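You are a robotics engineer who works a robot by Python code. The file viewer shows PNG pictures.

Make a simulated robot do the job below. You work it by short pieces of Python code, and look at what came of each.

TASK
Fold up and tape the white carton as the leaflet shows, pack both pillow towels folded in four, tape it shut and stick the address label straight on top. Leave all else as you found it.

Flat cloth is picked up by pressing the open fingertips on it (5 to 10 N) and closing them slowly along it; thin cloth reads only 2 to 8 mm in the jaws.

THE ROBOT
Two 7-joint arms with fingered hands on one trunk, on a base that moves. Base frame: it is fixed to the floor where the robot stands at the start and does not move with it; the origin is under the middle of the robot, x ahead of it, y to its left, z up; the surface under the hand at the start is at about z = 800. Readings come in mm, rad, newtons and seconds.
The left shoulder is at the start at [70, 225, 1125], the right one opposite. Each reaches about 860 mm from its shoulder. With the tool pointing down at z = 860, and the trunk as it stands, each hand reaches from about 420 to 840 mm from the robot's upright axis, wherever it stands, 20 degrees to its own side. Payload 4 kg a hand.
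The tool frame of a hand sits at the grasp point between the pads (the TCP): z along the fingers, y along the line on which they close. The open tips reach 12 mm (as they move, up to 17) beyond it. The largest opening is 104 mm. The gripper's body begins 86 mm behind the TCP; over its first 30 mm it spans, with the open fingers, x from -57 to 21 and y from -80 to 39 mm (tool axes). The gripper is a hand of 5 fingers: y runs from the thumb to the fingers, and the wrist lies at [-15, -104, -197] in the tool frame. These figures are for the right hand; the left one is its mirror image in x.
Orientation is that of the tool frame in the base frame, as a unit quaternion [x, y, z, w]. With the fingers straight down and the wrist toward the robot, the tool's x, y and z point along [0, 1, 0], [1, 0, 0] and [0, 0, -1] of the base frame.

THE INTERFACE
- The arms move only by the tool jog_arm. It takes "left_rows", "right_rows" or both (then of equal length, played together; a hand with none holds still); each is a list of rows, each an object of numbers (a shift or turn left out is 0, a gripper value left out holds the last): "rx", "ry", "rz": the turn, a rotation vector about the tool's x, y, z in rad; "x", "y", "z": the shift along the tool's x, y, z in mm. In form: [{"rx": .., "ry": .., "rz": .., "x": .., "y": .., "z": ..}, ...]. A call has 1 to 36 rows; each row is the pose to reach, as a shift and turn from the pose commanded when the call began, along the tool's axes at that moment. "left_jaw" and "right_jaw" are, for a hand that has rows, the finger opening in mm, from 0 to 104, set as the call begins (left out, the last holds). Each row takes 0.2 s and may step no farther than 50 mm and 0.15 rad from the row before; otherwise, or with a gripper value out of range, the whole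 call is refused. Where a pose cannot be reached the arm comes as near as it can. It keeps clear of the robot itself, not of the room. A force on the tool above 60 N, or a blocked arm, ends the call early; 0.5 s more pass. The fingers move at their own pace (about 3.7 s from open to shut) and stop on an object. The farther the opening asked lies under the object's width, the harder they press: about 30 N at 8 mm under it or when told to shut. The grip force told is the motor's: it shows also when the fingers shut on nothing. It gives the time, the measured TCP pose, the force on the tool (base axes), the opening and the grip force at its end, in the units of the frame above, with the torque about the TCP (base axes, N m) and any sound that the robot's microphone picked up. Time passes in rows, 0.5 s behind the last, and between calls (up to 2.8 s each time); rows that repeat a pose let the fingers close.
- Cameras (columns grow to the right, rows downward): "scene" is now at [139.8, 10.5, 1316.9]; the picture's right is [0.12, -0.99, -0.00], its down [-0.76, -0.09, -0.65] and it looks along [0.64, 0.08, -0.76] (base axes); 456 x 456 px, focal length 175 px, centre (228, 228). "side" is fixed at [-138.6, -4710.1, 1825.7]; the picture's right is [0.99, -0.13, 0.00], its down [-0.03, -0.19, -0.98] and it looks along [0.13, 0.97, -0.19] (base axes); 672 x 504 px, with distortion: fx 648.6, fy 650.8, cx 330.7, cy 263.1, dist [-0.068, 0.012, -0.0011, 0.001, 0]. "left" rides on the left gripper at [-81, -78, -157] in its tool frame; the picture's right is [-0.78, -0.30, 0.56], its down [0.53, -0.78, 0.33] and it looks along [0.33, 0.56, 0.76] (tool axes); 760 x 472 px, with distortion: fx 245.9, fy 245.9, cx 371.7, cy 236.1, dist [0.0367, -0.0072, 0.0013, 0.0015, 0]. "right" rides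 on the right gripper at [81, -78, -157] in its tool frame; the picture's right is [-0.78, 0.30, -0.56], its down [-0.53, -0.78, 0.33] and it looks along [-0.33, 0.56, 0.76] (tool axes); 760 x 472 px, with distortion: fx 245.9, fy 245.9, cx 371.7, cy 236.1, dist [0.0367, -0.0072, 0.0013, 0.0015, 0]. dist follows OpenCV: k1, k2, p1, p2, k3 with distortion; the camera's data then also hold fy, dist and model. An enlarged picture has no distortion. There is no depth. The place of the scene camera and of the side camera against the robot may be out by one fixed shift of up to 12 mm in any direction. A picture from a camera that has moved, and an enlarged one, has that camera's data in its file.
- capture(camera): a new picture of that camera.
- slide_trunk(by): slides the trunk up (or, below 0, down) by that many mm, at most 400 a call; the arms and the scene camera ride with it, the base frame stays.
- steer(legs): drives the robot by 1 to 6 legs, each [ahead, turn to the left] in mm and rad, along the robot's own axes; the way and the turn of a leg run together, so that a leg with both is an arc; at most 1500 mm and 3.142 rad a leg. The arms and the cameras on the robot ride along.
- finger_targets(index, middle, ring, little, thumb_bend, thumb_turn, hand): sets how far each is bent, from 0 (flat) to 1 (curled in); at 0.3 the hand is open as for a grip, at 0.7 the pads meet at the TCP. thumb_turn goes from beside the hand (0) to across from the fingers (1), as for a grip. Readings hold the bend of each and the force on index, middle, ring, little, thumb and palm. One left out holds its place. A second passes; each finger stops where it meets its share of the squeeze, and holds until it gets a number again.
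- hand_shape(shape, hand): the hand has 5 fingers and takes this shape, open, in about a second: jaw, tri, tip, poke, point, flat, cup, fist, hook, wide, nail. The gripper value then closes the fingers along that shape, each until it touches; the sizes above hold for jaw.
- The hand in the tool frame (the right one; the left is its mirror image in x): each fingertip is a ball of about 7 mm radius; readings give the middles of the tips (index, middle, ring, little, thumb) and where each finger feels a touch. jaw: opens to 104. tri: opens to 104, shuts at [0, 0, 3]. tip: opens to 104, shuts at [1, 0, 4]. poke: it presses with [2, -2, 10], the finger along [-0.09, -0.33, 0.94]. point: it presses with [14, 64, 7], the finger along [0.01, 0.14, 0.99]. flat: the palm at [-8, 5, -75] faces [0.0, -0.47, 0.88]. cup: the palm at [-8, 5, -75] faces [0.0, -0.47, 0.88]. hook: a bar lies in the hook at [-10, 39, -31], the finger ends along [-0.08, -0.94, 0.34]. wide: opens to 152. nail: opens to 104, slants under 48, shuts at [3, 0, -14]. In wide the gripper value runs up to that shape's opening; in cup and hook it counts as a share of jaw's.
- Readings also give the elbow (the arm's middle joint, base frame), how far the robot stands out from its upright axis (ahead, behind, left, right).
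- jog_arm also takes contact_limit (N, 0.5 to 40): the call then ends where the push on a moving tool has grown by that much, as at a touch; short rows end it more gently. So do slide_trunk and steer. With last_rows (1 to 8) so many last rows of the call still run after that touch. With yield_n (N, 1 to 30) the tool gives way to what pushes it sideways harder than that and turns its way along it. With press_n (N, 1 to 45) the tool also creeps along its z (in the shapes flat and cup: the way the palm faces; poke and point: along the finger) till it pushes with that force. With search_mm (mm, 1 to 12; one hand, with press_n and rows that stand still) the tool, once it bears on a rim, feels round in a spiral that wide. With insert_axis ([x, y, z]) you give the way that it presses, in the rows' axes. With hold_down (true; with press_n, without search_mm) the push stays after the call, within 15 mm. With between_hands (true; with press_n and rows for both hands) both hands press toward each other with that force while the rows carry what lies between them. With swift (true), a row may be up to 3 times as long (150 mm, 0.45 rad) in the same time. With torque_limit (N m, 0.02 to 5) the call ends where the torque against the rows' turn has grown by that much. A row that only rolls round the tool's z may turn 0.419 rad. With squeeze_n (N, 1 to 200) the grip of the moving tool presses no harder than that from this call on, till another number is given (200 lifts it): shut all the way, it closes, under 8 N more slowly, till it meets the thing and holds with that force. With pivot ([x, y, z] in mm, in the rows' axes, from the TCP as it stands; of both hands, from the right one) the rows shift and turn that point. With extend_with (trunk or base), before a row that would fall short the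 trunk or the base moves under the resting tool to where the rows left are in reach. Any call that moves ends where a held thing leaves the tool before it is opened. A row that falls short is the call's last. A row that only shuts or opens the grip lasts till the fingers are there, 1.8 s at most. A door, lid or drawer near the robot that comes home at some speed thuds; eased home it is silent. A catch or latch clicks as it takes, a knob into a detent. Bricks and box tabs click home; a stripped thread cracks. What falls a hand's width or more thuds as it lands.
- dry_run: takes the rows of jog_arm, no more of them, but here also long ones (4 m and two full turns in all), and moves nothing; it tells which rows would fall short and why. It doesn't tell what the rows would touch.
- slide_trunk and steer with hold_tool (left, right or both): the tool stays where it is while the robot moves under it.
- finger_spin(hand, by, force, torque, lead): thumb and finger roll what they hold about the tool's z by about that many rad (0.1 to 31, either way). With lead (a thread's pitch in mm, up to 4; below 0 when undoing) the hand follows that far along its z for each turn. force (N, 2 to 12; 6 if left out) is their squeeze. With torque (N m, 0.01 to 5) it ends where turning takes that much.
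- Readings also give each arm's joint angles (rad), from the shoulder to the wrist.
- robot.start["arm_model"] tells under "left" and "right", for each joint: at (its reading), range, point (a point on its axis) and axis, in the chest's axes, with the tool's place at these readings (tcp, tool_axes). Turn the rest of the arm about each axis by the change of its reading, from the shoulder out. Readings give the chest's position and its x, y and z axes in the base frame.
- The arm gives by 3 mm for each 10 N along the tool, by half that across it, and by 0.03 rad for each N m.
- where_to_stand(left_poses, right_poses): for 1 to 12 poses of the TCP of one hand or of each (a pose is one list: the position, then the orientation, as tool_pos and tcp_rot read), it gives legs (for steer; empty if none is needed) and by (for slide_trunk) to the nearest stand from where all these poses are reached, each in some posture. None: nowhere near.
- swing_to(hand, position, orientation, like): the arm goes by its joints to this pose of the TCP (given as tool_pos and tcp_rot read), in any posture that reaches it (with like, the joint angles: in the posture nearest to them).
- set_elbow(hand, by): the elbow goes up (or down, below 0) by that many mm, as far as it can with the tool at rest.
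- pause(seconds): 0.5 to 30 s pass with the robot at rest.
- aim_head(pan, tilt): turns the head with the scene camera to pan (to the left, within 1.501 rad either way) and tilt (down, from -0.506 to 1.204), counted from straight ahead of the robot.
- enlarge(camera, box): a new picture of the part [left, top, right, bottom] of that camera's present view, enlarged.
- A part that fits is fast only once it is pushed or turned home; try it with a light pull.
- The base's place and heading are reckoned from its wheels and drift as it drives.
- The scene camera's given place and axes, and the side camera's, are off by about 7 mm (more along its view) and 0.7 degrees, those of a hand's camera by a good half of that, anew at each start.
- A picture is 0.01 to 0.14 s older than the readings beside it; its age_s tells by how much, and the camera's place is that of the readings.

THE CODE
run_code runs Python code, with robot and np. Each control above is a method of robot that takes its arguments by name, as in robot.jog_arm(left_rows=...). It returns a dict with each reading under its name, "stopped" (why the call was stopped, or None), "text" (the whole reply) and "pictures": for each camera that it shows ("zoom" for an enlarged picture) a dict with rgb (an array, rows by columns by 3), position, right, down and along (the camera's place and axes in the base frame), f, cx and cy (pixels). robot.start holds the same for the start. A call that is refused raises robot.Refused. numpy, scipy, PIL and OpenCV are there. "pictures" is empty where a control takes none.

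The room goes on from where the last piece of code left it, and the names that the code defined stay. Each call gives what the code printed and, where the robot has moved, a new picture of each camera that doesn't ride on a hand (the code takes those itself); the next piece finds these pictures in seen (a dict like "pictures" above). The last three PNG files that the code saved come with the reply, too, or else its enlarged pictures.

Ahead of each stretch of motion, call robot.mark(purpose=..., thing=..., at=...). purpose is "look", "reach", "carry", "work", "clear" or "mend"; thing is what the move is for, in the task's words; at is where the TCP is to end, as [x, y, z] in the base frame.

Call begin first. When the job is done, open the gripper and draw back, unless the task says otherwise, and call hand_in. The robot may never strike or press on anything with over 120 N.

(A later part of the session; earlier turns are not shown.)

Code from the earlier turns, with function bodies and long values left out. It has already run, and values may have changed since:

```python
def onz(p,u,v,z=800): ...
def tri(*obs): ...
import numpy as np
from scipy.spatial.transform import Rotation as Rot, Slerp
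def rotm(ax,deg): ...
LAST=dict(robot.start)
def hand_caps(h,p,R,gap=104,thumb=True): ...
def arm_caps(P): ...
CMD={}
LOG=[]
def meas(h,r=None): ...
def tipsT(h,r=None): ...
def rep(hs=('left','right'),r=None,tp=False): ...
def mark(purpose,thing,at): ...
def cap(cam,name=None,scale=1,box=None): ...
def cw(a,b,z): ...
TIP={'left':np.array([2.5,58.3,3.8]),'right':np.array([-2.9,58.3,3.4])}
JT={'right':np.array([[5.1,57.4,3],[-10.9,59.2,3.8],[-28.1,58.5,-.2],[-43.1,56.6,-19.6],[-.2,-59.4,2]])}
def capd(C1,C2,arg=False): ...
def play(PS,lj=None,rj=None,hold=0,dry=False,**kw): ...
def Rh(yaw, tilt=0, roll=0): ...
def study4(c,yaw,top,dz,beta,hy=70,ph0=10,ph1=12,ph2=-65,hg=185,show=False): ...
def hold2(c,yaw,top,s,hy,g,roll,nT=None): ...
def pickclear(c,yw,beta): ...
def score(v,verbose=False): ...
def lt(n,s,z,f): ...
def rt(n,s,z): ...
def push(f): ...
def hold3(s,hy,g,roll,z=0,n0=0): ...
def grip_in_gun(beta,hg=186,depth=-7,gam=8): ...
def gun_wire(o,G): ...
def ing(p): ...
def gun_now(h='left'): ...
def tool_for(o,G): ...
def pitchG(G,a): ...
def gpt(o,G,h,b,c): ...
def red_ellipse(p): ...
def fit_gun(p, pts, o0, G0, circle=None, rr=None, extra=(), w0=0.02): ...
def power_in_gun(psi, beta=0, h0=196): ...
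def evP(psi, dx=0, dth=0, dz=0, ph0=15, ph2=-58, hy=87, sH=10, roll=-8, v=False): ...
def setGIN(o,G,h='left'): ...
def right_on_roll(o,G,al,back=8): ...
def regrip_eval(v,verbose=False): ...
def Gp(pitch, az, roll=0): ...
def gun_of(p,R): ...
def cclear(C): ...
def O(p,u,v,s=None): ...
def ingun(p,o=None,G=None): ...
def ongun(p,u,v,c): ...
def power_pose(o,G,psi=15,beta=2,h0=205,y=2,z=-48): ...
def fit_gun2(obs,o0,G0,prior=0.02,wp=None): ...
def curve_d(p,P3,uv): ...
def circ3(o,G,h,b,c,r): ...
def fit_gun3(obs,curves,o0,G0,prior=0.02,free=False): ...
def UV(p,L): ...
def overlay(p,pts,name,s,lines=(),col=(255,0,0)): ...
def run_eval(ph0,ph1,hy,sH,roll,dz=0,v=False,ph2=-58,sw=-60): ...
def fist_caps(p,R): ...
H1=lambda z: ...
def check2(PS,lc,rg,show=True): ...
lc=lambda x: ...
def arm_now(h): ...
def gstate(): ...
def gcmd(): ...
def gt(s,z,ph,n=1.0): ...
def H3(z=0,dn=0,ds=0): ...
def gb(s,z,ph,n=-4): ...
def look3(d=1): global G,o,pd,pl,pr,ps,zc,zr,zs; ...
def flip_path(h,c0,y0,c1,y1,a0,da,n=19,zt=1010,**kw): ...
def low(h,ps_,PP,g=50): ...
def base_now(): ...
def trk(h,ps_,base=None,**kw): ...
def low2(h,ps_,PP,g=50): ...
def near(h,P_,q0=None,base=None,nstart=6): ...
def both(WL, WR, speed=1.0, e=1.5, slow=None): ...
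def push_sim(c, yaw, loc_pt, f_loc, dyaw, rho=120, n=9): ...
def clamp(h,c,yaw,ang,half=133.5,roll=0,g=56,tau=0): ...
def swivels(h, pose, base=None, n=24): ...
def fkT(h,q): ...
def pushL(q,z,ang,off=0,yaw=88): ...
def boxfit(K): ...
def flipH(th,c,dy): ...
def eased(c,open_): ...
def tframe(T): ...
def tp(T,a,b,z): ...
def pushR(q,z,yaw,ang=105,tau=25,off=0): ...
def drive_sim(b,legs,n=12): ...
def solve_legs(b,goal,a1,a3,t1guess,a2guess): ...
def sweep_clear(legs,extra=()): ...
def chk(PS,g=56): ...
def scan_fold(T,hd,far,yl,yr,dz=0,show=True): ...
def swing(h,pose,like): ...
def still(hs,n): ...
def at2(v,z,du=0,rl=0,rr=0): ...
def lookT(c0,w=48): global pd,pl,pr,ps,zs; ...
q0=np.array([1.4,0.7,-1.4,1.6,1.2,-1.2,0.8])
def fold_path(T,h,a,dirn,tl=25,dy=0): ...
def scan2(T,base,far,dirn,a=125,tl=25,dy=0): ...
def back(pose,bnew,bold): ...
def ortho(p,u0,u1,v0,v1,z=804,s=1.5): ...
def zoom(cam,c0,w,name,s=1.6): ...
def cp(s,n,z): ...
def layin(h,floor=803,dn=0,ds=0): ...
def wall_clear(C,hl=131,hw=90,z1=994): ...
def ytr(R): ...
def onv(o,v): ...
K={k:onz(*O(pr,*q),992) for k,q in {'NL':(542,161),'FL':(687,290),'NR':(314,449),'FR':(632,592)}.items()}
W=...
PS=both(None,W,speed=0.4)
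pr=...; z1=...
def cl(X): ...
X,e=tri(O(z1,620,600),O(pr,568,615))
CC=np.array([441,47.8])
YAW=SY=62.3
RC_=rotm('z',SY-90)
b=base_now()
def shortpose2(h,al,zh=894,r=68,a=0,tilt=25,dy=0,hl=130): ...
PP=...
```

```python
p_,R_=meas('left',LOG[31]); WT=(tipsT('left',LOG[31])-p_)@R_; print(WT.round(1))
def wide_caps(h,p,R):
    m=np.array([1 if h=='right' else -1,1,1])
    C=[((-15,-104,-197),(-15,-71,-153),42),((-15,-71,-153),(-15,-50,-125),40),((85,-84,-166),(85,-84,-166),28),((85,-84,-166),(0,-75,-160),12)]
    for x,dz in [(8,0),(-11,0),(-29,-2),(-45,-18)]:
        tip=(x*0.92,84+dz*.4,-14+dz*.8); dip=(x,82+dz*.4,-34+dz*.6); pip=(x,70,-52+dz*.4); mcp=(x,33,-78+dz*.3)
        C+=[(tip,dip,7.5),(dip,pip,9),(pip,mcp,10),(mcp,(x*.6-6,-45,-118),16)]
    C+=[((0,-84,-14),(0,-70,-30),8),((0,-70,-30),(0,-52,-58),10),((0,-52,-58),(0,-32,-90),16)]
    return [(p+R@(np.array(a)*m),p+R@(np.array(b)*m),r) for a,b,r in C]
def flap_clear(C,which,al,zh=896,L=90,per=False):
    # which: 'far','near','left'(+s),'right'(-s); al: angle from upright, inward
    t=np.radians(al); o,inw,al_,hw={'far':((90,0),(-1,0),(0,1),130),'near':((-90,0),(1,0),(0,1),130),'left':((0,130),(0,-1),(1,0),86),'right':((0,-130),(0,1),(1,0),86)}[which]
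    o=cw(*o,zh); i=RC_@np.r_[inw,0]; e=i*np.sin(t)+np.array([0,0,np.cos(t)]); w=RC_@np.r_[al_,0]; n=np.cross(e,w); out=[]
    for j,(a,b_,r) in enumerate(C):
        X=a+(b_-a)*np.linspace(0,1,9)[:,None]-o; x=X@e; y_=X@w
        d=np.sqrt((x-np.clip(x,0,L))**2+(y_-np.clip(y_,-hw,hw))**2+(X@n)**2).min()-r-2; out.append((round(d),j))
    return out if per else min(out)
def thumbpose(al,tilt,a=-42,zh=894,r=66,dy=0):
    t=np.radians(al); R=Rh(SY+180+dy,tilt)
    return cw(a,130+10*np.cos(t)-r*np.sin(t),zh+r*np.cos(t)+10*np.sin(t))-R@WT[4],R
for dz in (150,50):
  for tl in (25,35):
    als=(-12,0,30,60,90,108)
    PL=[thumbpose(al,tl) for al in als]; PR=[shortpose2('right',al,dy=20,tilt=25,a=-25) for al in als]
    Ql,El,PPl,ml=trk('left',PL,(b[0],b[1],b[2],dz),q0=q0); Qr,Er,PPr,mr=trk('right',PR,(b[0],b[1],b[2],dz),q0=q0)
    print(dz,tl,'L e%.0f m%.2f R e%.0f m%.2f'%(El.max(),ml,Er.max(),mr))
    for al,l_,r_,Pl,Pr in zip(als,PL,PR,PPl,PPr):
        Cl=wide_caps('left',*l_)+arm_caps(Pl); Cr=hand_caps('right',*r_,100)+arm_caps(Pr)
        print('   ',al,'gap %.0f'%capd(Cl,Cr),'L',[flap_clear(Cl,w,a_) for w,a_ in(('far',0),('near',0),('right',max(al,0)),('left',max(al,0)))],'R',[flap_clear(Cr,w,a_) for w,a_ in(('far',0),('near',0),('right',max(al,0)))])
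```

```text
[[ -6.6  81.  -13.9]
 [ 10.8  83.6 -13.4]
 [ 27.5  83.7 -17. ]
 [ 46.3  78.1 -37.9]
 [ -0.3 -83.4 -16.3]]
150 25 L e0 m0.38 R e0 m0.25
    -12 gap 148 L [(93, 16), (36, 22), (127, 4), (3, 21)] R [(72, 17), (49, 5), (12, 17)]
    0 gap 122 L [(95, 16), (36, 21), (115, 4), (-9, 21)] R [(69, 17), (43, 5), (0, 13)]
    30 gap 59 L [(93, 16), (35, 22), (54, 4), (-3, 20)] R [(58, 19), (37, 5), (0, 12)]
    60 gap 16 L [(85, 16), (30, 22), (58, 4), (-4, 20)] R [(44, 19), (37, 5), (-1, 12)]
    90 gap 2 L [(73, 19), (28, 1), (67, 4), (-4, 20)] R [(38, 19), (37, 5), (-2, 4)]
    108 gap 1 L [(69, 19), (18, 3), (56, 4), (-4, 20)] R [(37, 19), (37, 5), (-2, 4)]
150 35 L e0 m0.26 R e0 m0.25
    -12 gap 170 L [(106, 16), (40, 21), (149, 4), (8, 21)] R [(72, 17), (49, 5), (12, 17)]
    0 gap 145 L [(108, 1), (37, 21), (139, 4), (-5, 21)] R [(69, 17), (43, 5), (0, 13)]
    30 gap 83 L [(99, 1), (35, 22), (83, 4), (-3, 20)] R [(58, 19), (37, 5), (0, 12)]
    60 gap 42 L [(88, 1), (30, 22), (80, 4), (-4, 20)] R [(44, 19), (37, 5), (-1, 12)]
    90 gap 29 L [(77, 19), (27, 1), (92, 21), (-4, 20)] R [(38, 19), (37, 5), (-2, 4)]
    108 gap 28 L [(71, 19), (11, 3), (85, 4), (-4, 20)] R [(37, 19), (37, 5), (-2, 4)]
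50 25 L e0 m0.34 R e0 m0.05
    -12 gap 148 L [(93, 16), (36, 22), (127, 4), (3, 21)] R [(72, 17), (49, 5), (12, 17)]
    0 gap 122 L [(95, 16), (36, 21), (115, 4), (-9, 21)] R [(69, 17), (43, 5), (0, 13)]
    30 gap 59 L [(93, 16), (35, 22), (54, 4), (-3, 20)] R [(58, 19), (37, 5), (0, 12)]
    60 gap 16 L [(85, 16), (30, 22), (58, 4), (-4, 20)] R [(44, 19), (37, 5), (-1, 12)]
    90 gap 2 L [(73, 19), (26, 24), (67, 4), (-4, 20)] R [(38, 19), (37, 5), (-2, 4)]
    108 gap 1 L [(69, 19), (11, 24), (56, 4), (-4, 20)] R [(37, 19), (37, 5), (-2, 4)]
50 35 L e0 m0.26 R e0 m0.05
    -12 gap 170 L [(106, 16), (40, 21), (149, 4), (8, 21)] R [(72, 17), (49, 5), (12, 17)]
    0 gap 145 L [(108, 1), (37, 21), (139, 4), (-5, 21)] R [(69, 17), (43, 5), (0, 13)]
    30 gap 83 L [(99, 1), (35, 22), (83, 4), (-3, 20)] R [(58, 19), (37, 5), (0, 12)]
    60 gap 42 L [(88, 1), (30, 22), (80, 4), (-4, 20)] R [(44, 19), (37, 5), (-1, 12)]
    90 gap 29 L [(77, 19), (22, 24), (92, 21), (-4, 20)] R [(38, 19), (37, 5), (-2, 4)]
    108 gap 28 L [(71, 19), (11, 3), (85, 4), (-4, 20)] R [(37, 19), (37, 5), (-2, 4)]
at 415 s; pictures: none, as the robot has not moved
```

```python
R0=CMD['right'][1]
W=[(cp(57,0,857),R0),(cp(56,0,900),R0),(cp(25,0,975),Rh(YAW+5,-5)),(cp(-45,0,1025),Rh(YAW+10,4))]
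PS=both(None,W,speed=0.8,slow=[28,1.5,1,1]); print([cl(p[0]).tolist() for p in PS['right']])
Q,E,PP,m=near('right',PS['right'],LAST['right_joint angles']); print([wall_clear(hand_caps('right',*p,36)+arm_caps(P)) for p,P in zip(PS['right'],PP)])
if chk(PS,36):
    mark('clear','yellow pillow towel',W[-1][0]); play(PS,rj=38); rep(('right',))
    pr=cap('right','r.png',1.5); z1=zoom('scene',[440,40,950],70,'z1.png',2.4)
```

```text
[[57.0, -1.0, 852.0], [57.0, -1.0, 853.0], [57.0, -0.0, 854.0], [57.0, -0.0, 855.0], [57.0, -0.0, 857.0], [57.0, 0.0, 871.0], [56.0, 0.0, 893.0], [51.0, -0.0, 923.0], [38.0, -0.0, 954.0], [20.0, 0.0, 982.0], [-5.0, 0.0, 1004.0], [-35.0, 0.0, 1021.0], [-45.0, -0.0, 1025.0]]
[(4, 19), (4, 19), (4, 19), (4, 19), (4, 19), (4, 19), (5, 19), (12, 18), (26, 18), (39, 17), (48, 16), (59, 16), (56, 20)]
right err 0.0 m 0.25 low (36, 0, 4) [1.02, 0.98, -1.17, 2.27, 1.12, -1.01, 0.27]
dry 13 rows: every row is in reach
t 418.6 stopped: None chest z 1275.6 {}
  right tcp [ 420.     8.2 1025. ] err [-0.1  0.2 -0. ] aerr 0.004 F [ 1.4 -2.2  0.1] M [0.35, 0.44, 0.28] gap 38.6 grip 0.0 ff [0.0, 0.0, 0.0, 0.0, 0.1, 0.1]
    q [1.1, 1.0, -1.27, 2.27, 1.12, -0.96, 0.3] elb [ 357. -417. 1194.]
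  >> right joints allow a turn about the tool's z of: [2.269, -3.491]
  >> stops so far: 1, the hardest at 68 N
at 419 s; pictures: scene, side, r.png, z1.png
```

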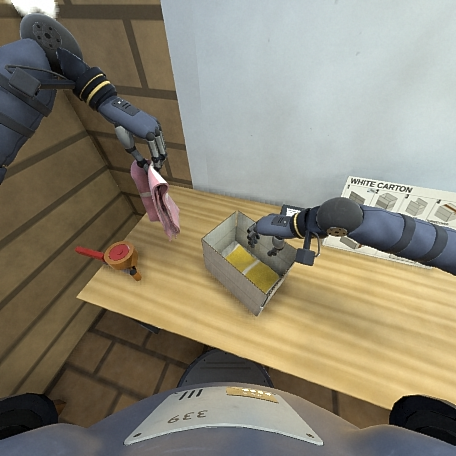

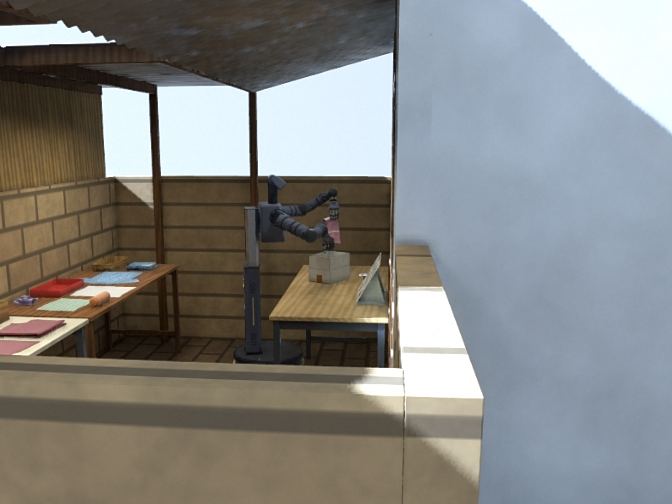

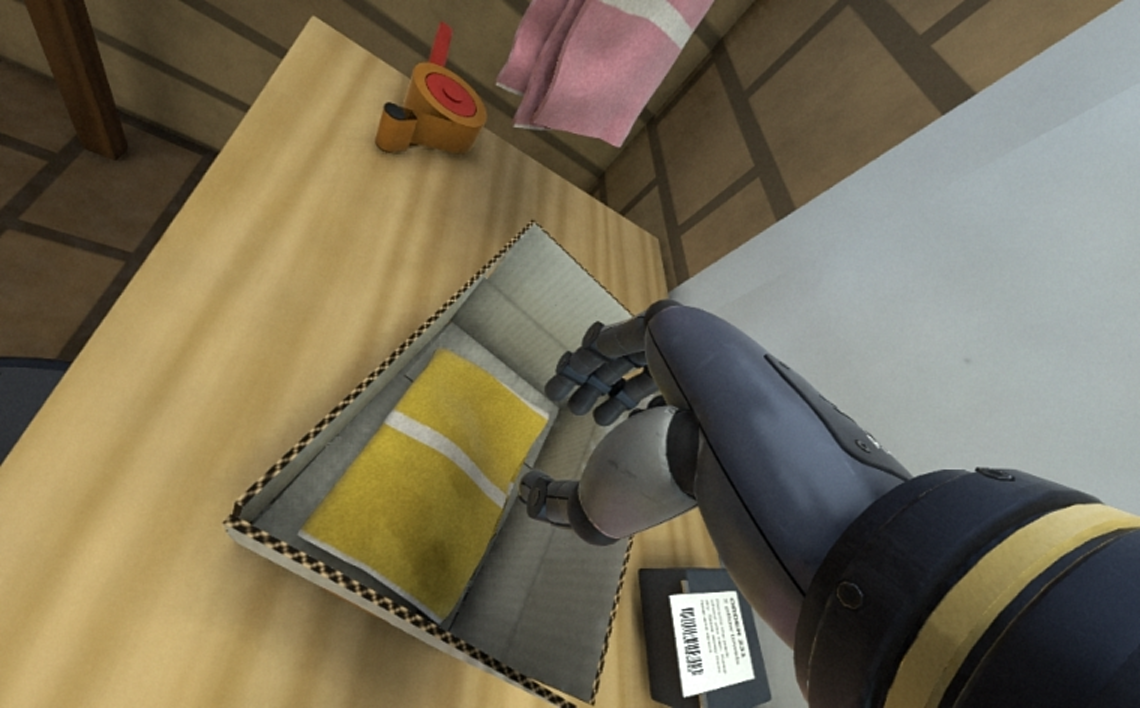

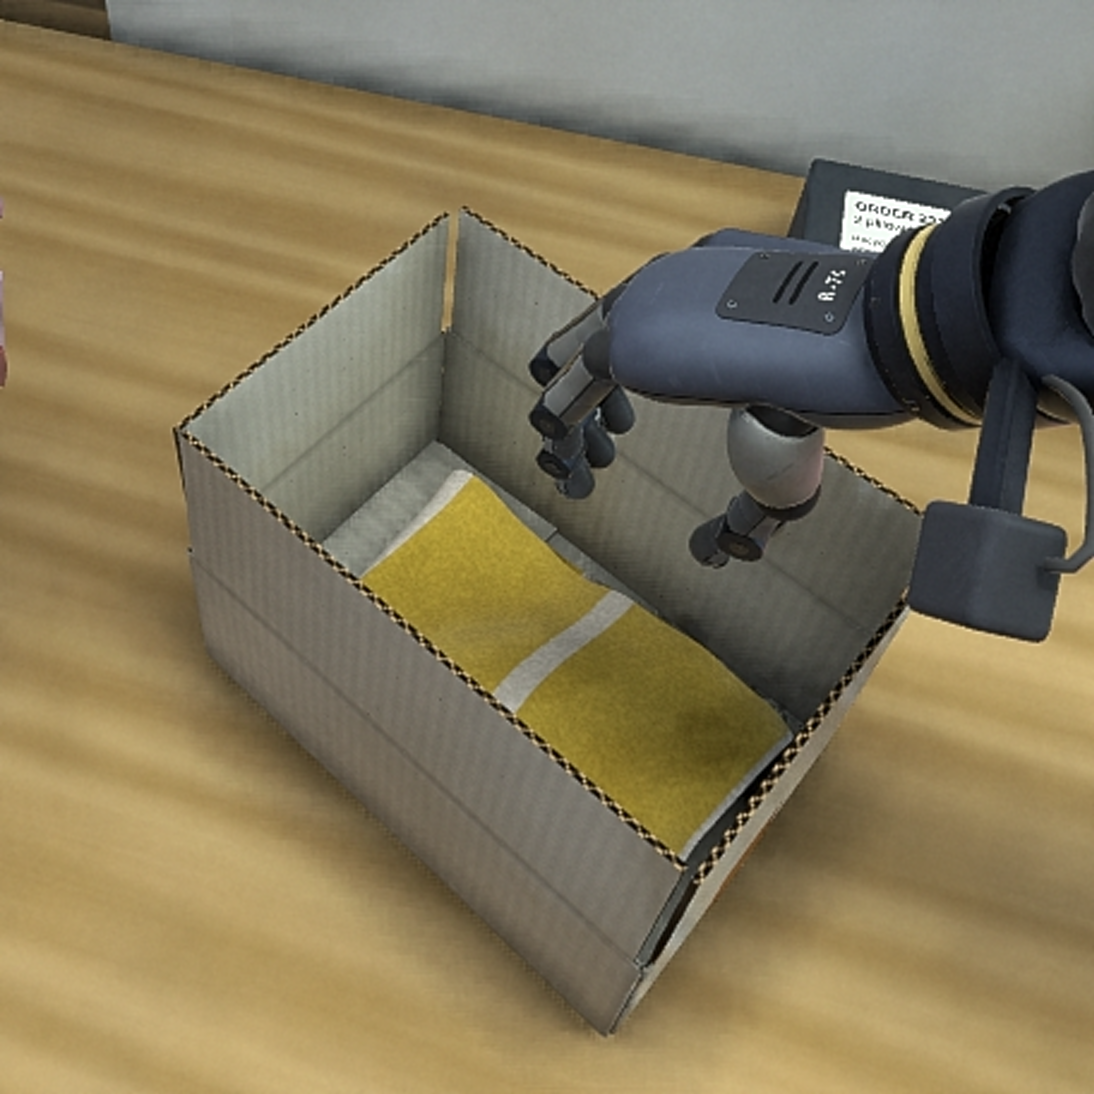

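```python
z2=zoom('right',cp(-20,0,825),170,'z2.png',1.5)
print([cl(onz(*O(pr,*q),825)).tolist() for q in [(300,533),(443,622),(550,418),(441,349)]])
ps=cap('scene'); pl=cap('left','l.png',1.5); z1=zoom('scene',meas('left')[0]+[0,0,-100],55,'z1.png',2)
```

```text
[[-115.0, 62.0, 825.0], [-115.0, -68.0, 825.0], [101.0, -70.0, 825.0], [78.0, 79.0, 825.0]]
at 419 s; pictures: z2.png, l.png, z1.png
```

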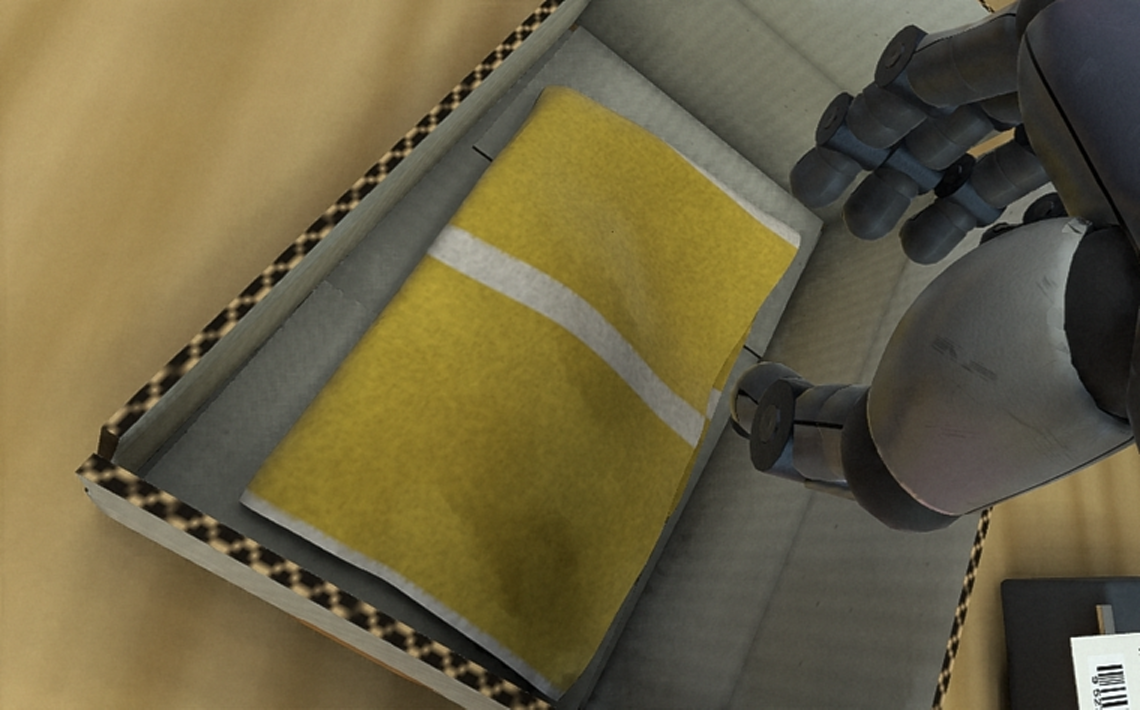

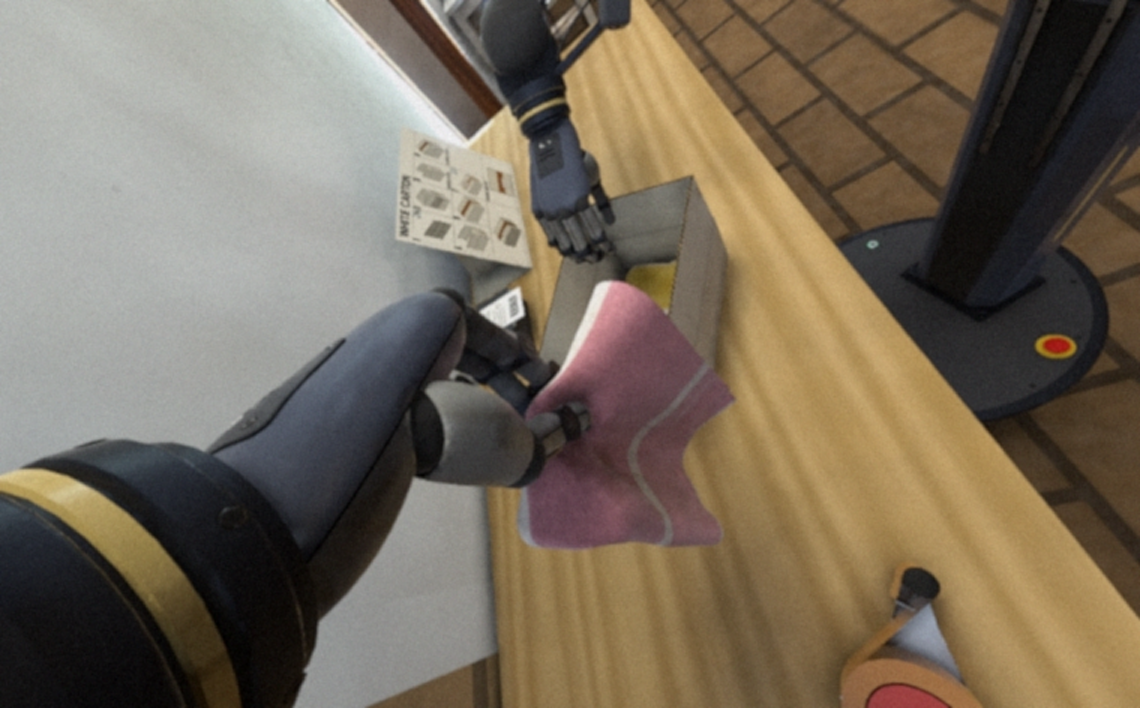

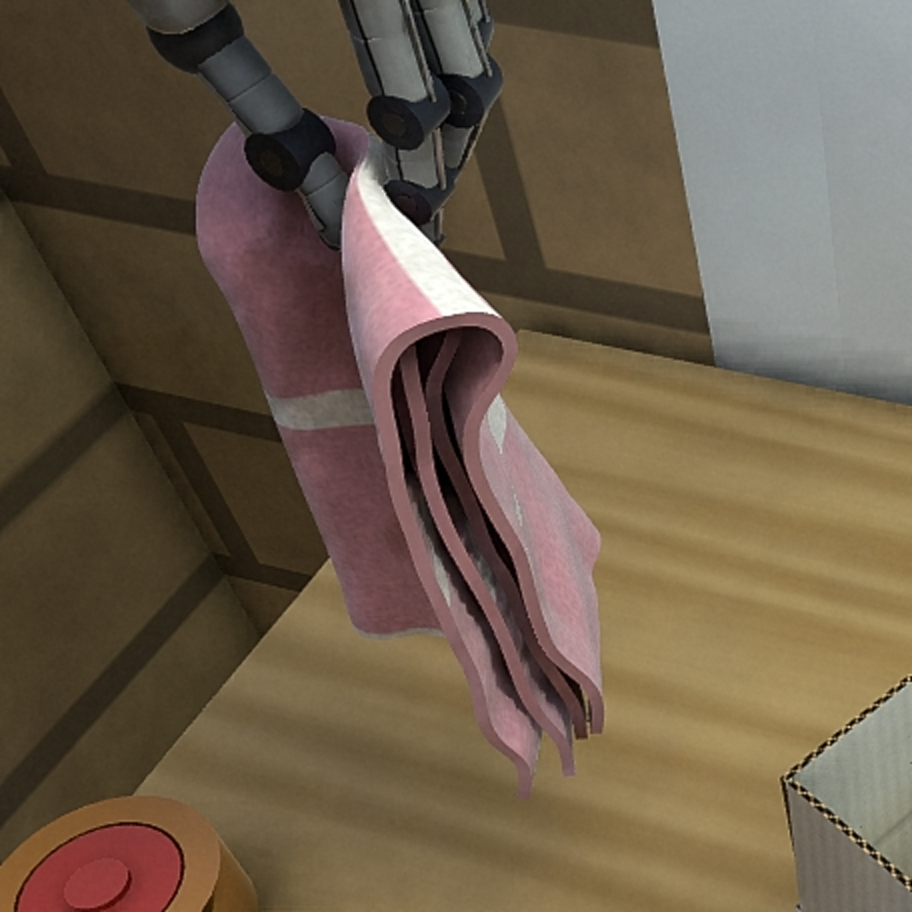

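```python
z2['S']=1.5; z3=zoom('scene',cp(-50,-10,830),30,'z3.png',2)
def curve3(pA,ptsA,pB,ptsB):
    B_=np.array(ptsB,float); t=np.linspace(0,len(B_)-1,200); Bd=np.stack([np.interp(t,np.arange(len(B_)),B_[:,i]) for i in (0,1)],1); out=[]
    for a in ptsA:
        r=[tri(O(pA,*a),O(pB,*q)) for q in Bd]; X,e=min(r,key=lambda x:x[1][0]); out.append((cl(X).tolist(),e[0]))
    return out
z4=zoom('right',cp(-110,0,825),75,'z4.png',1.5)
z5=zoom('left',cp(-90,0,825),40,'z5.png',1.5)
```

```text
at 419 s; pictures: z3.png, z4.png, z5.png
```

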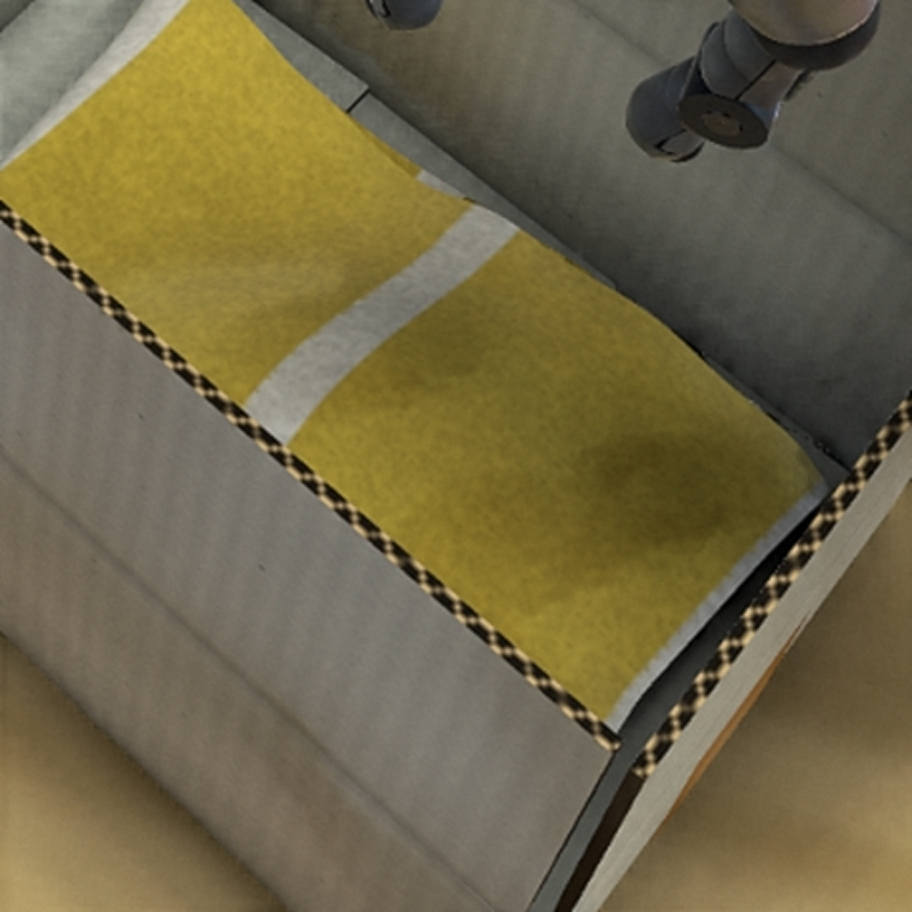

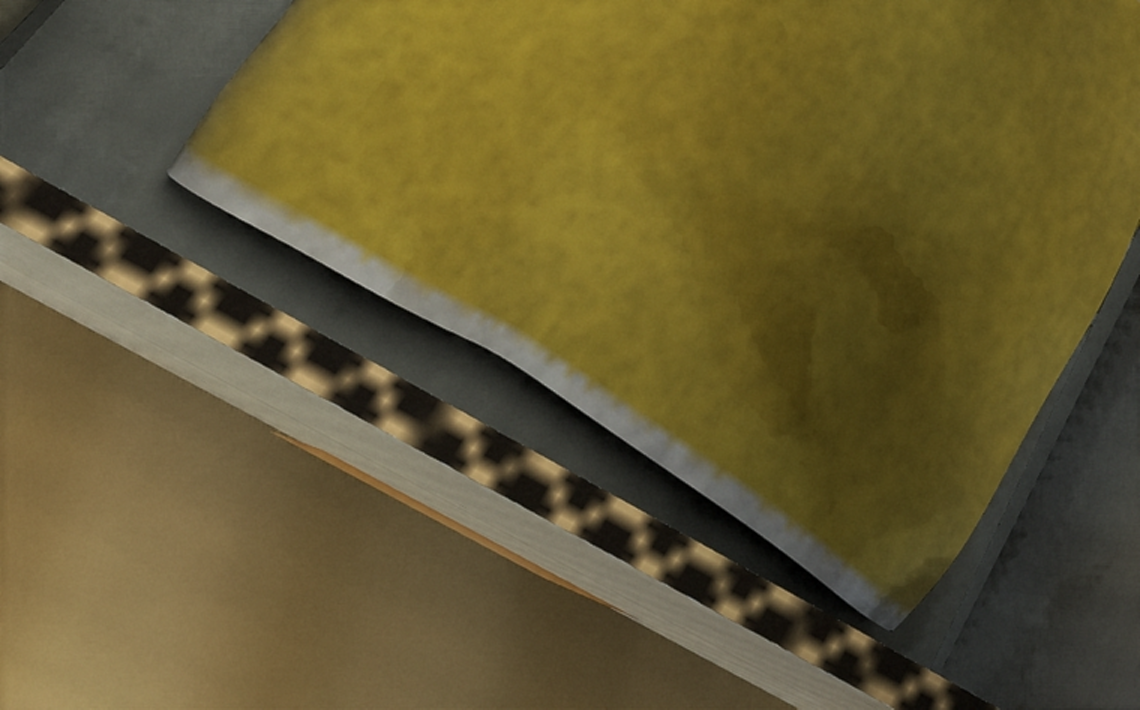

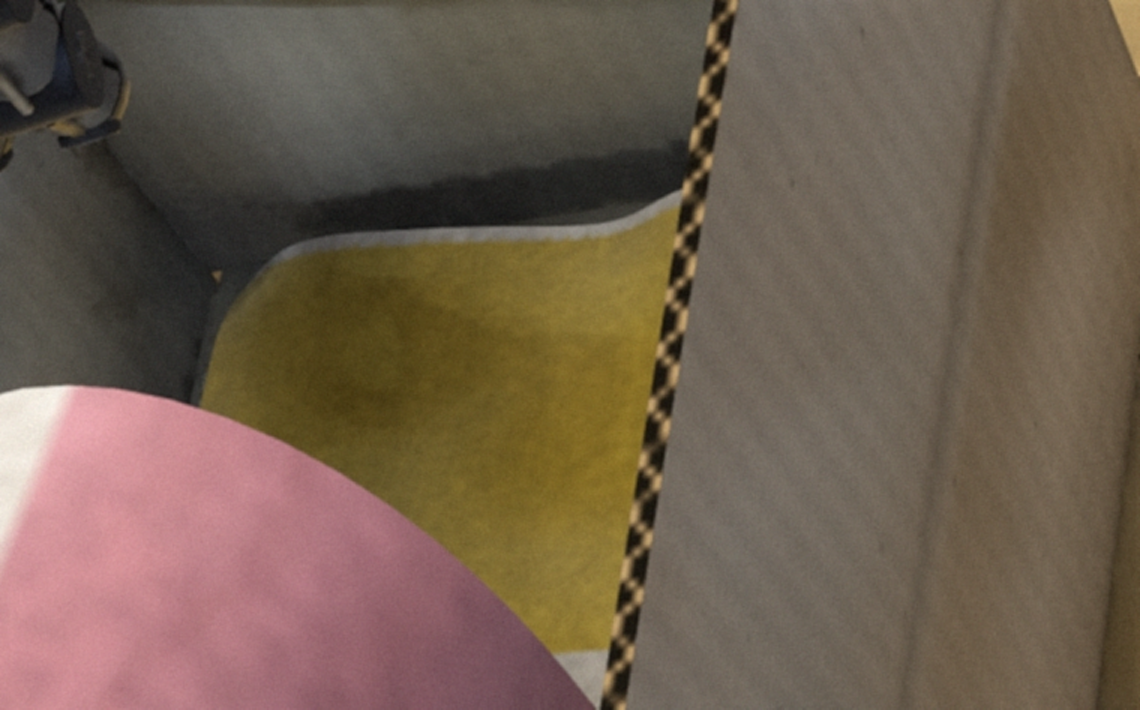

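```python
for r_ in curve3(z5,[(675,197),(640,212),(610,228),(540,232),(450,234),(380,237),(320,243),(290,253),(270,265)],z4,[(178,170),(300,240),(400,295),(490,338),(600,405),(720,495),(820,570),(890,620)]): print(r_)
print()
for r_ in curve3(z3,[(270,420),(310,365),(380,310),(440,265),(495,220)],z2,[(437,240),(500,268),(560,300),(620,355),(660,400),(700,432)]): print(r_)
print(); 
for r_ in curve3(z3,[(620,715),(660,665),(720,595),(780,530),(820,492)],z4,[(178,170),(300,240),(400,295),(490,338),(600,405),(720,495),(820,570),(890,620)]): print(r_)
print('floor', cl(tri(O(z3,360,101),O(z2,752,352))[0]))
```

```text
([-114.0, 20.0, 839.0], 0.1)
([-113.0, 12.0, 836.0], 0.1)
([-113.0, 6.0, 833.0], 0.1)
([-113.0, -7.0, 834.0], 0.2)
([-114.0, -24.0, 835.0], 0.2)
([-115.0, -39.0, 836.0], 0.1)
([-116.0, -51.0, 835.0], 0.1)
([-116.0, -59.0, 832.0], 0.0)
([-116.0, -64.0, 829.0], 0.2)

([-14.0, 24.0, 855.0], 0.0)
([-5.0, -5.0, 829.0], 0.1)
([-6.0, -33.0, 821.0], 0.1)
([-9.0, -54.0, 821.0], 0.0)
([-18.0, -60.0, 847.0], 1.1)

([-116.0, 22.0, 853.0], 0.0)
([-118.0, 23.0, 890.0], 0.0)
([-123.0, 27.0, 943.0], 0.0)
([-129.0, 44.0, 1013.0], 0.0)
([-134.0, 58.0, 1059.0], 0.0)
floor [ 36. -73. 826.]
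at 419 s; pictures: none, as the robot has not moved
```

```python
z1['S']=2; pL,RL=meas('left')
def tl_(X): return ((X-pL)@RL).round().tolist()
for n_,obs in {'open crest':(O(z1,445,318),O(pl,607,283)),'spine crest':(O(z1,212,160),O(pl,522,530)),'open corner trail':(O(z1,525,797),O(pl,734,400),O(pr,498,84)),'open corner2':(O(z1,570,774),O(pr,516,125)),'trail flare':(O(z1,360,632),O(pl,720,540)),'lead flare':(O(z1,600,542),O(pr,618,146))}.items():
    X,e=tri(*obs); print(n_,tl_(X),e)
```

```text
open crest [-59.0, 51.0, -8.0] [1.3, 1.3]
spine crest [17.0, -47.0, -9.0] [11.0, 11.0]
open corner trail [-75.0, 27.0, 185.0] [1.4, 1.6, 2.5]
open corner2 [-53.0, 33.0, 201.0] [0.8, 0.8]
trail flare [-7.0, -64.0, 188.0] [0.1, 0.1]
lead flare [46.0, 17.0, 178.0] [0.0, 0.0]
at 419 s; pictures: none, as the robot has not moved
```

```python
b=base_now()
def Rl(dy,t): return rotm('z',SY+180)@Rot.from_euler('y',-t,degrees=True).as_matrix()@rotm('z',-SY-180)@Rh(SY+180+dy)
print(Rl(0,-12)[:,2],Rh(SY+180,-12)[:,2])
def pinkpath(dy,n0=-7):
    return [(cp(s,n0,z),Rl(dy,t)) for s,z,t in ((55,1222,0),(62,1130,0),(84,1036,0),(66,1011,-1),(25,985,-3),(-15,950,-5),(-40,912,-6),(-52,880,-7))]
for dy in (-25,-32,-38):
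    P_=pinkpath(dy); Q,E,PP,m=near('left',P_,LAST['left_joint angles'])
    print(dy,E.round(1),round(m,2),Q[:,3].round(2),Q[:,5].round(2),[wall_clear(hand_caps('left',*p,36)+arm_caps(P)) for p,P in zip(P_,PP)])
```

```text
[ 0.1  0.2 -1. ] [ 0.1  0.2 -1. ]
-25 [0. 0. 0. 0. 0. 0. 0. 0.] 0.03 [0.9 1.  0.9 0.9 1.  1.1 1.  1. ] [-2.  -1.9 -1.8 -1.7 -1.6 -1.6 -1.5 -1.5] [(222, 20), (131, 20), (36, 20), (34, 20), (47, 16), (39, 18), (13, 18), (1, 18)]
-32 [0.1 0.  0.  0.  0.  0.  0.  0. ] 0.03 [0.8 0.9 0.8 0.9 1.  1.  1.  0.9] [-2.  -1.9 -1.8 -1.8 -1.7 -1.6 -1.6 -1.5] [(222, 20), (132, 20), (37, 20), (36, 20), (52, 16), (37, 18), (11, 18), (-1, 18)]
-38 [0.  0.1 0.  0.  0.  0.  0.  0. ] 0.03 [0.7 0.9 0.8 0.8 0.9 1.  0.9 0.9] [-2.  -1.9 -1.8 -1.8 -1.7 -1.7 -1.6 -1.6] [(223, 20), (133, 20), (38, 20), (37, 20), (51, 21), (36, 18), (10, 18), (-2, 18)]
at 419 s; pictures: none, as the robot has not moved
```

```python
for dy in (-20,-26,-32):
    for t in (0,-4,-8):
        print(dy,t,[wall_clear(hand_caps('left',cp(s,-5,z),Rl(dy,t),34)) for s,z in ((-50,880),(-56,880),(-56,890))],end=' | ')
    print()
wr=shortpose2('right',-22,dy=20,tilt=25,a=-25); print(cl(wr[0]))
WR=[(cp(-130,0,1032),Rh(SY+16,14)),(cp(-205,-3,1010),Rh(SY+20,22)),(wr[0]+[0,0,25],wr[1])]
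WL=[(np.array([444,245,1222.]),Rh(-100)),(np.array([462,150,1222.]),Rl(-5,0)),(cp(52,-7,1218),Rl(-20,0))]
PS=both(WL,WR,speed=0.8)
Q,E,PP,m=near('right',PS['right'],LAST['right_joint angles']); print([wall_clear(hand_caps('right',*p,100)+arm_caps(P))[0] for p,P in zip(PS['right'],PP)])
print([round(capd([(l_[0]+[0,0,-20],l_[0]+[0,0,-170],70)],hand_caps('right',*p,100)+arm_caps(P))) for l_,p,P in zip(PS['left'],PS['right'],PP)])
print(chk(PS,100))
```

```text
-20 0 [(11, 18), (5, 18), (5, 18)] | -20 -4 [(7, 18), (1, 18), (1, 18)] | -20 -8 [(5, 18), (-1, 18), (-1, 18)] | 
-26 0 [(8, 18), (2, 18), (2, 18)] | -26 -4 [(5, 18), (-1, 18), (-1, 18)] | -26 -8 [(2, 18), (-4, 18), (-4, 18)] | 
-32 0 [(5, 1), (0, 18), (0, 18)] | -32 -4 [(3, 18), (-3, 18), (-3, 18)] | -32 -8 [(0, 18), (-6, 18), (-6, 18)] | 
[-222.   16.  916.]
[22, 17, 32, 51, 45, 36, 32, 28, 17, 20, 21]
[162, 171, 178, 182, 184, 183, 178, 166, 154, 145, 143]
left err 0.0 m 0.09 low (408, 0, 4) [1.73, 0.03, -1.36, 0.92, 2.24, -1.91, -1.57]
right err 0.2 m 0.03 low (106, 10, 20) [1.45, 1.67, -2.3, 2.28, 2.83, -0.32, -2.07]
gap 218
dry 11 rows: every row is in reach
True
at 419 s; pictures: scene, side
```

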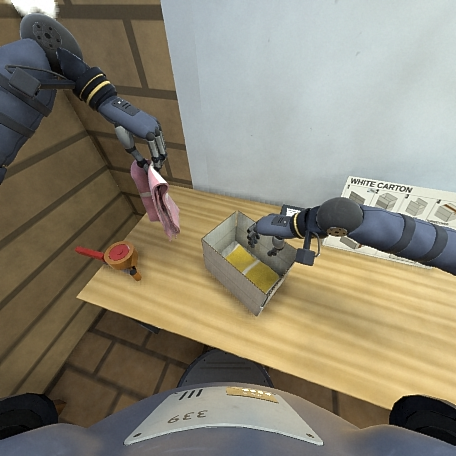

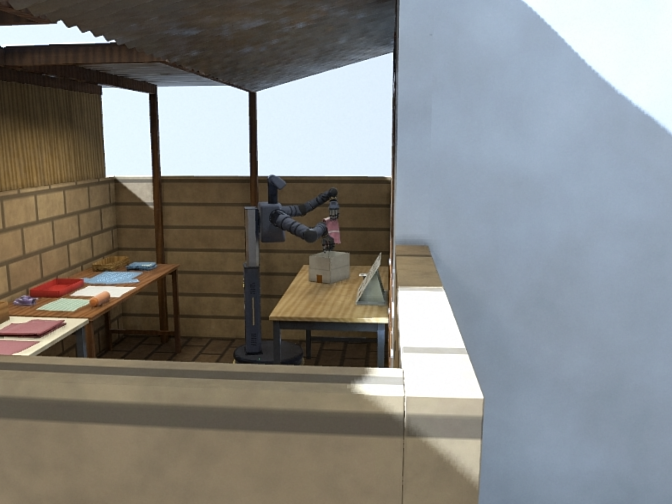

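```python
res=[]
for dy in (20,35,50,65):
  for tilt in (0,10,20):
    for a in (-10,15):
      wr=shortpose2('right',-22,dy=dy,tilt=tilt,a=a)
      WR=[(cp(-120,-15,1032),Rh(SY+10+dy*.4,tilt*.5+2)),(np.r_[wr[0][:2],1005],Rh(SY+dy*.9,tilt)),(wr[0]+[0,0,20],wr[1])]
      P_=both(None,WR)['right']; n0=len(P_); P2=[shortpose2('right',al,dy=dy,tilt=tilt,a=a) for al in (0,20,40,60,75,90,108)]
      Q,E,PP,m=near('right',P_+P2,LAST['right_joint angles'])
      cl_=min(min(flap_clear(hand_caps('right',*p,100)+arm_caps(P),w,0) for w in('far','near')) for p,P in zip(P2,PP[n0:]))
      c2=min(flap_clear(hand_caps('right',*p,100),'right',al) for p,al in zip(P2,(0,20,40,60,75,90,108)))
      g=min(capd(wide_caps('left',*thumbpose(al,36)),hand_caps('right',*p,100)) for p,al in zip(P2,(0,20,40,60,75,90,108)))
      print(dy,tilt,a,'e%.0f m%.2f J4max %.2f J6 %.2f..%.2f J5max %.2f'%(E.max(),m,Q[:,3].max(),Q[:,5].min(),Q[:,5].max(),Q[:,4].max()),cl_,c2,round(g))
```

```text
20 0 -10 e10 m0.03 J4max 2.48 J6 -0.95..-0.57 J5max 1.60 (28, 1) (-8, 17) 1
20 0 15 e0 m0.07 J4max 2.44 J6 -0.95..-0.59 J5max 1.64 (6, 19) (-8, 17) 8
20 10 -10 e0 m0.04 J4max 2.47 J6 -0.93..-0.33 J5max 1.83 (26, 19) (-7, 17) 14
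20 10 15 e0 m0.10 J4max 2.41 J6 -0.93..-0.39 J5max 1.97 (1, 19) (-7, 17) 22
20 20 -10 e0 m0.08 J4max 2.44 J6 -0.91..-0.19 J5max 2.60 (23, 19) (-2, 4) 28
20 20 15 e0 m0.13 J4max 2.38 J6 -0.91..-0.27 J5max 2.64 (0, 19) (-2, 4) 36
35 0 -10 e0 m0.11 J4max 2.40 J6 -0.95..-0.74 J5max 1.81 (2, 1) (-8, 17) -1
35 0 15 e0 m0.17 J4max 2.34 J6 -0.95..-0.78 J5max 1.89 (-13, 1) (-8, 17) 13
35 10 -10 e0 m0.15 J4max 2.36 J6 -0.93..-0.61 J5max 2.13 (-6, 1) (-6, 17) 13
35 10 15 e0 m0.20 J4max 2.32 J6 -0.93..-0.67 J5max 2.19 (-18, 19) (-6, 17) 27
35 20 -10 e0 m0.20 J4max 2.32 J6 -0.91..-0.59 J5max 2.52 (-5, 19) (-5, 17) 27
35 20 15 e0 m0.21 J4max 2.31 J6 -0.92..-0.63 J5max 2.55 (-17, 19) (-5, 17) 40
50 0 -10 e0 m0.21 J4max 2.30 J6 -1.05..-0.93 J5max 1.95 (-13, 1) (-8, 20) 0
50 0 15 e0 m0.24 J4max 2.27 J6 -1.08..-0.93 J5max 1.99 (-15, 22) (-7, 17) 17
50 10 -10 e0 m0.24 J4max 2.27 J6 -0.99..-0.85 J5max 2.20 (-37, 1) (-11, 21) 14
50 10 15 e0 m0.24 J4max 2.28 J6 -1.05..-0.85 J5max 2.23 (-18, 22) (-6, 17) 31
50 20 -10 e0 m0.24 J4max 2.27 J6 -1.05..-0.76 J5max 2.46 (-23, 1) (-14, 22) 29
50 20 15 e0 m0.23 J4max 2.28 J6 -1.13..-0.76 J5max 2.47 (-17, 11) (-7, 22) 44
65 0 -10 e0 m0.25 J4max 2.26 J6 -1.24..-0.94 J5max 2.00 (-17, 1) (-6, 17) 4
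65 0 15 e0 m0.25 J4max 2.27 J6 -1.28..-0.94 J5max 2.03 (-15, 15) (-6, 17) 19
65 10 -10 e0 m0.25 J4max 2.27 J6 -1.26..-0.88 J5max 2.19 (-22, 1) (-10, 21) 16
65 10 15 e0 m0.24 J4max 2.27 J6 -1.32..-0.87 J5max 2.21 (-18, 11) (-5, 17) 34
65 20 -10 e0 m0.25 J4max 2.27 J6 -1.36..-0.81 J5max 2.37 (-18, 19) (-9, 20) 30
65 20 15 e0 m0.24 J4max 2.27 J6 -1.42..-0.81 J5max 2.38 (-18, 15) (-4, 17) 47
at 419 s; pictures: none, as the robot has not moved
```

```python
ALS=(0,20,40,60,75,90,108)
def rpush(al,dy0,dy1,t0,t1,a=-28):
    f=np.clip(al/108,0,1); return shortpose2('right',al,dy=dy0+(dy1-dy0)*f,tilt=t0+(t1-t0)*f,a=a)
for dy0,dy1 in ((40,25),(40,15),(50,25),(30,25)):
  for t0,t1 in ((10,15),(15,15),(10,20),(18,18)):
      wr=rpush(-22,dy0,dy1,t0,t1)
      WR=[(cp(-120,-10,1032),Rh(SY+10+dy0*.4,t0*.5+2)),(np.r_[wr[0][:2],1005],Rh(SY+dy0*.9,t0)),(wr[0]+[0,0,20],wr[1])]
      P_=both(None,WR)['right']; n0=len(P_); P2=[rpush(al,dy0,dy1,t0,t1) for al in ALS]
      Q,E,PP,m=near('right',P_+P2,LAST['right_joint angles'])
      cl_=min(min(flap_clear(hand_caps('right',*p,100)+arm_caps(P),w,0) for w in('far','near')) for p,P in zip(P2,PP[n0:]))
      c2=min(flap_clear(hand_caps('right',*p,100),'right',al) for p,al in zip(P2,ALS))
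      g=min(capd(wide_caps('left',*thumbpose(al,38)),hand_caps('right',*p,100)) for p,al in zip(P2,ALS))
      print(dy0,dy1,t0,t1,'e%.0f m%.2f J4max %.2f J6 %.2f..%.2f J5max %.2f'%(E.max(),m,Q[:,3].max(),Q[:,5].min(),Q[:,5].max(),Q[:,4].max()),cl_,c2,round(g))
```

```text
40 25 10 15 e0 m0.14 J4max 2.37 J6 -0.93..-0.40 J5max 2.12 (30, 1) (-6, 17) 20
40 25 15 15 e0 m0.17 J4max 2.35 J6 -0.92..-0.39 J5max 2.30 (29, 19) (-6, 17) 20
40 25 10 20 e0 m0.14 J4max 2.37 J6 -0.93..-0.34 J5max 2.12 (29, 19) (-6, 17) 26
40 25 18 18 e0 m0.18 J4max 2.33 J6 -0.92..-0.35 J5max 2.40 (29, 19) (-5, 17) 24
40 15 10 15 e0 m0.14 J4max 2.37 J6 -0.93..-0.34 J5max 2.12 (33, 5) (-6, 17) 21
40 15 15 15 e0 m0.17 J4max 2.35 J6 -0.92..-0.33 J5max 2.30 (33, 5) (-6, 17) 22
40 15 10 20 e0 m0.14 J4max 2.37 J6 -0.93..-0.20 J5max 2.12 (33, 5) (-6, 17) 27
40 15 18 18 e0 m0.18 J4max 2.33 J6 -0.92..-0.25 J5max 2.40 (33, 5) (-5, 17) 27
50 25 10 15 e0 m0.22 J4max 2.30 J6 -0.94..-0.42 J5max 2.17 (26, 1) (-6, 17) 20
50 25 15 15 e0 m0.24 J4max 2.28 J6 -0.93..-0.42 J5max 2.31 (26, 1) (-5, 17) 20
50 25 10 20 e0 m0.22 J4max 2.30 J6 -0.94..-0.36 J5max 2.17 (25, 19) (-6, 17) 26
50 25 18 18 e0 m0.24 J4max 2.27 J6 -0.93..-0.39 J5max 2.39 (25, 19) (-5, 17) 24
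30 25 10 15 e0 m0.07 J4max 2.45 J6 -0.93..-0.39 J5max 1.99 (33, 1) (-6, 17) 20
30 25 15 15 e0 m0.09 J4max 2.43 J6 -0.92..-0.37 J5max 2.24 (33, 1) (-6, 17) 20
30 25 10 20 e0 m0.07 J4max 2.45 J6 -0.93..-0.34 J5max 1.99 (32, 19) (-6, 17) 26
30 25 18 18 e0 m0.10 J4max 2.41 J6 -0.91..-0.32 J5max 2.42 (32, 19) (-5, 17) 24
at 419 s; pictures: none, as the robot has not moved
```

```python
RP=(45,28,14,18); wr=rpush(-22,*RP)
WR=[(cp(-120,-10,1032),Rh(SY+28,9)),(np.r_[wr[0][:2],1005],Rh(SY+41,14)),(wr[0]+[0,0,20],wr[1])]
PS=both(WL,WR,speed=0.8)
Q,E,PP,m=near('right',PS['right'],LAST['right_joint angles']); print([wall_clear(hand_caps('right',*p,100)+arm_caps(P))[0] for p,P in zip(PS['right'],PP)])
if chk(PS,100):
    mark('carry','pink pillow towel',cp(-50,-6,880)); play(PS,rj=100); rep()
    lookT(cp(0,0,1000)); z1=zoom('scene',cp(30,0,1050),80,'z1.png',2.4)
```

```text
[25, 18, 25, 41, 36, 29, 34, 36, 28, 18, 18]
left err 0.0 m 0.09 low (408, 0, 4) [1.73, 0.03, -1.36, 0.92, 2.24, -1.91, -1.57]
right err 0.0 m 0.2 low (117, 10, 20) [0.68, 1.52, -1.27, 2.15, 2.24, -0.76, -1.55]
gap 217
dry 11 rows: every row is in reach
t 422.5 stopped: None chest z 1276.9 {}
  left tcp [ 471.2   89.6 1218.2] err [-0.2 -1.   0.2] aerr 0.003 F [-2.8 -0.1  1.6] M [0.14, -0.51, 0.13] gap 0.0 grip 30.1 ff [0.0, 0.0, 0.1, 0.0, 0.0, 0.1]
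    q [1.72, 0.03, -1.34, 0.92, 2.22, -1.92, -1.56] elb [ 304.  306. 1330.]
  right tcp [ 339.4 -159.5  941.8] err [ 0.7 -0.5  1.2] aerr 0.002 F [ 2.5 -1.4  0.5] M [0.09, 0.52, 0.21] gap 95.7 grip 0.0 ff [0.0, 0.0, 0.0, 0.1, 0.1, 0.0]
    q [0.79, 1.52, -1.38, 2.14, 2.25, -0.76, -1.56] elb [ 234. -517. 1254.]
  >> left joints allow a turn about the tool's z of: [0.349, -4.363]
  >> right joints allow a turn about the tool's z of: [0.524, -2.793]
  >> stops so far: 1, the hardest at 68 N
at 425 s; pictures: scene, side, r.png, zs.png, z1.png
```

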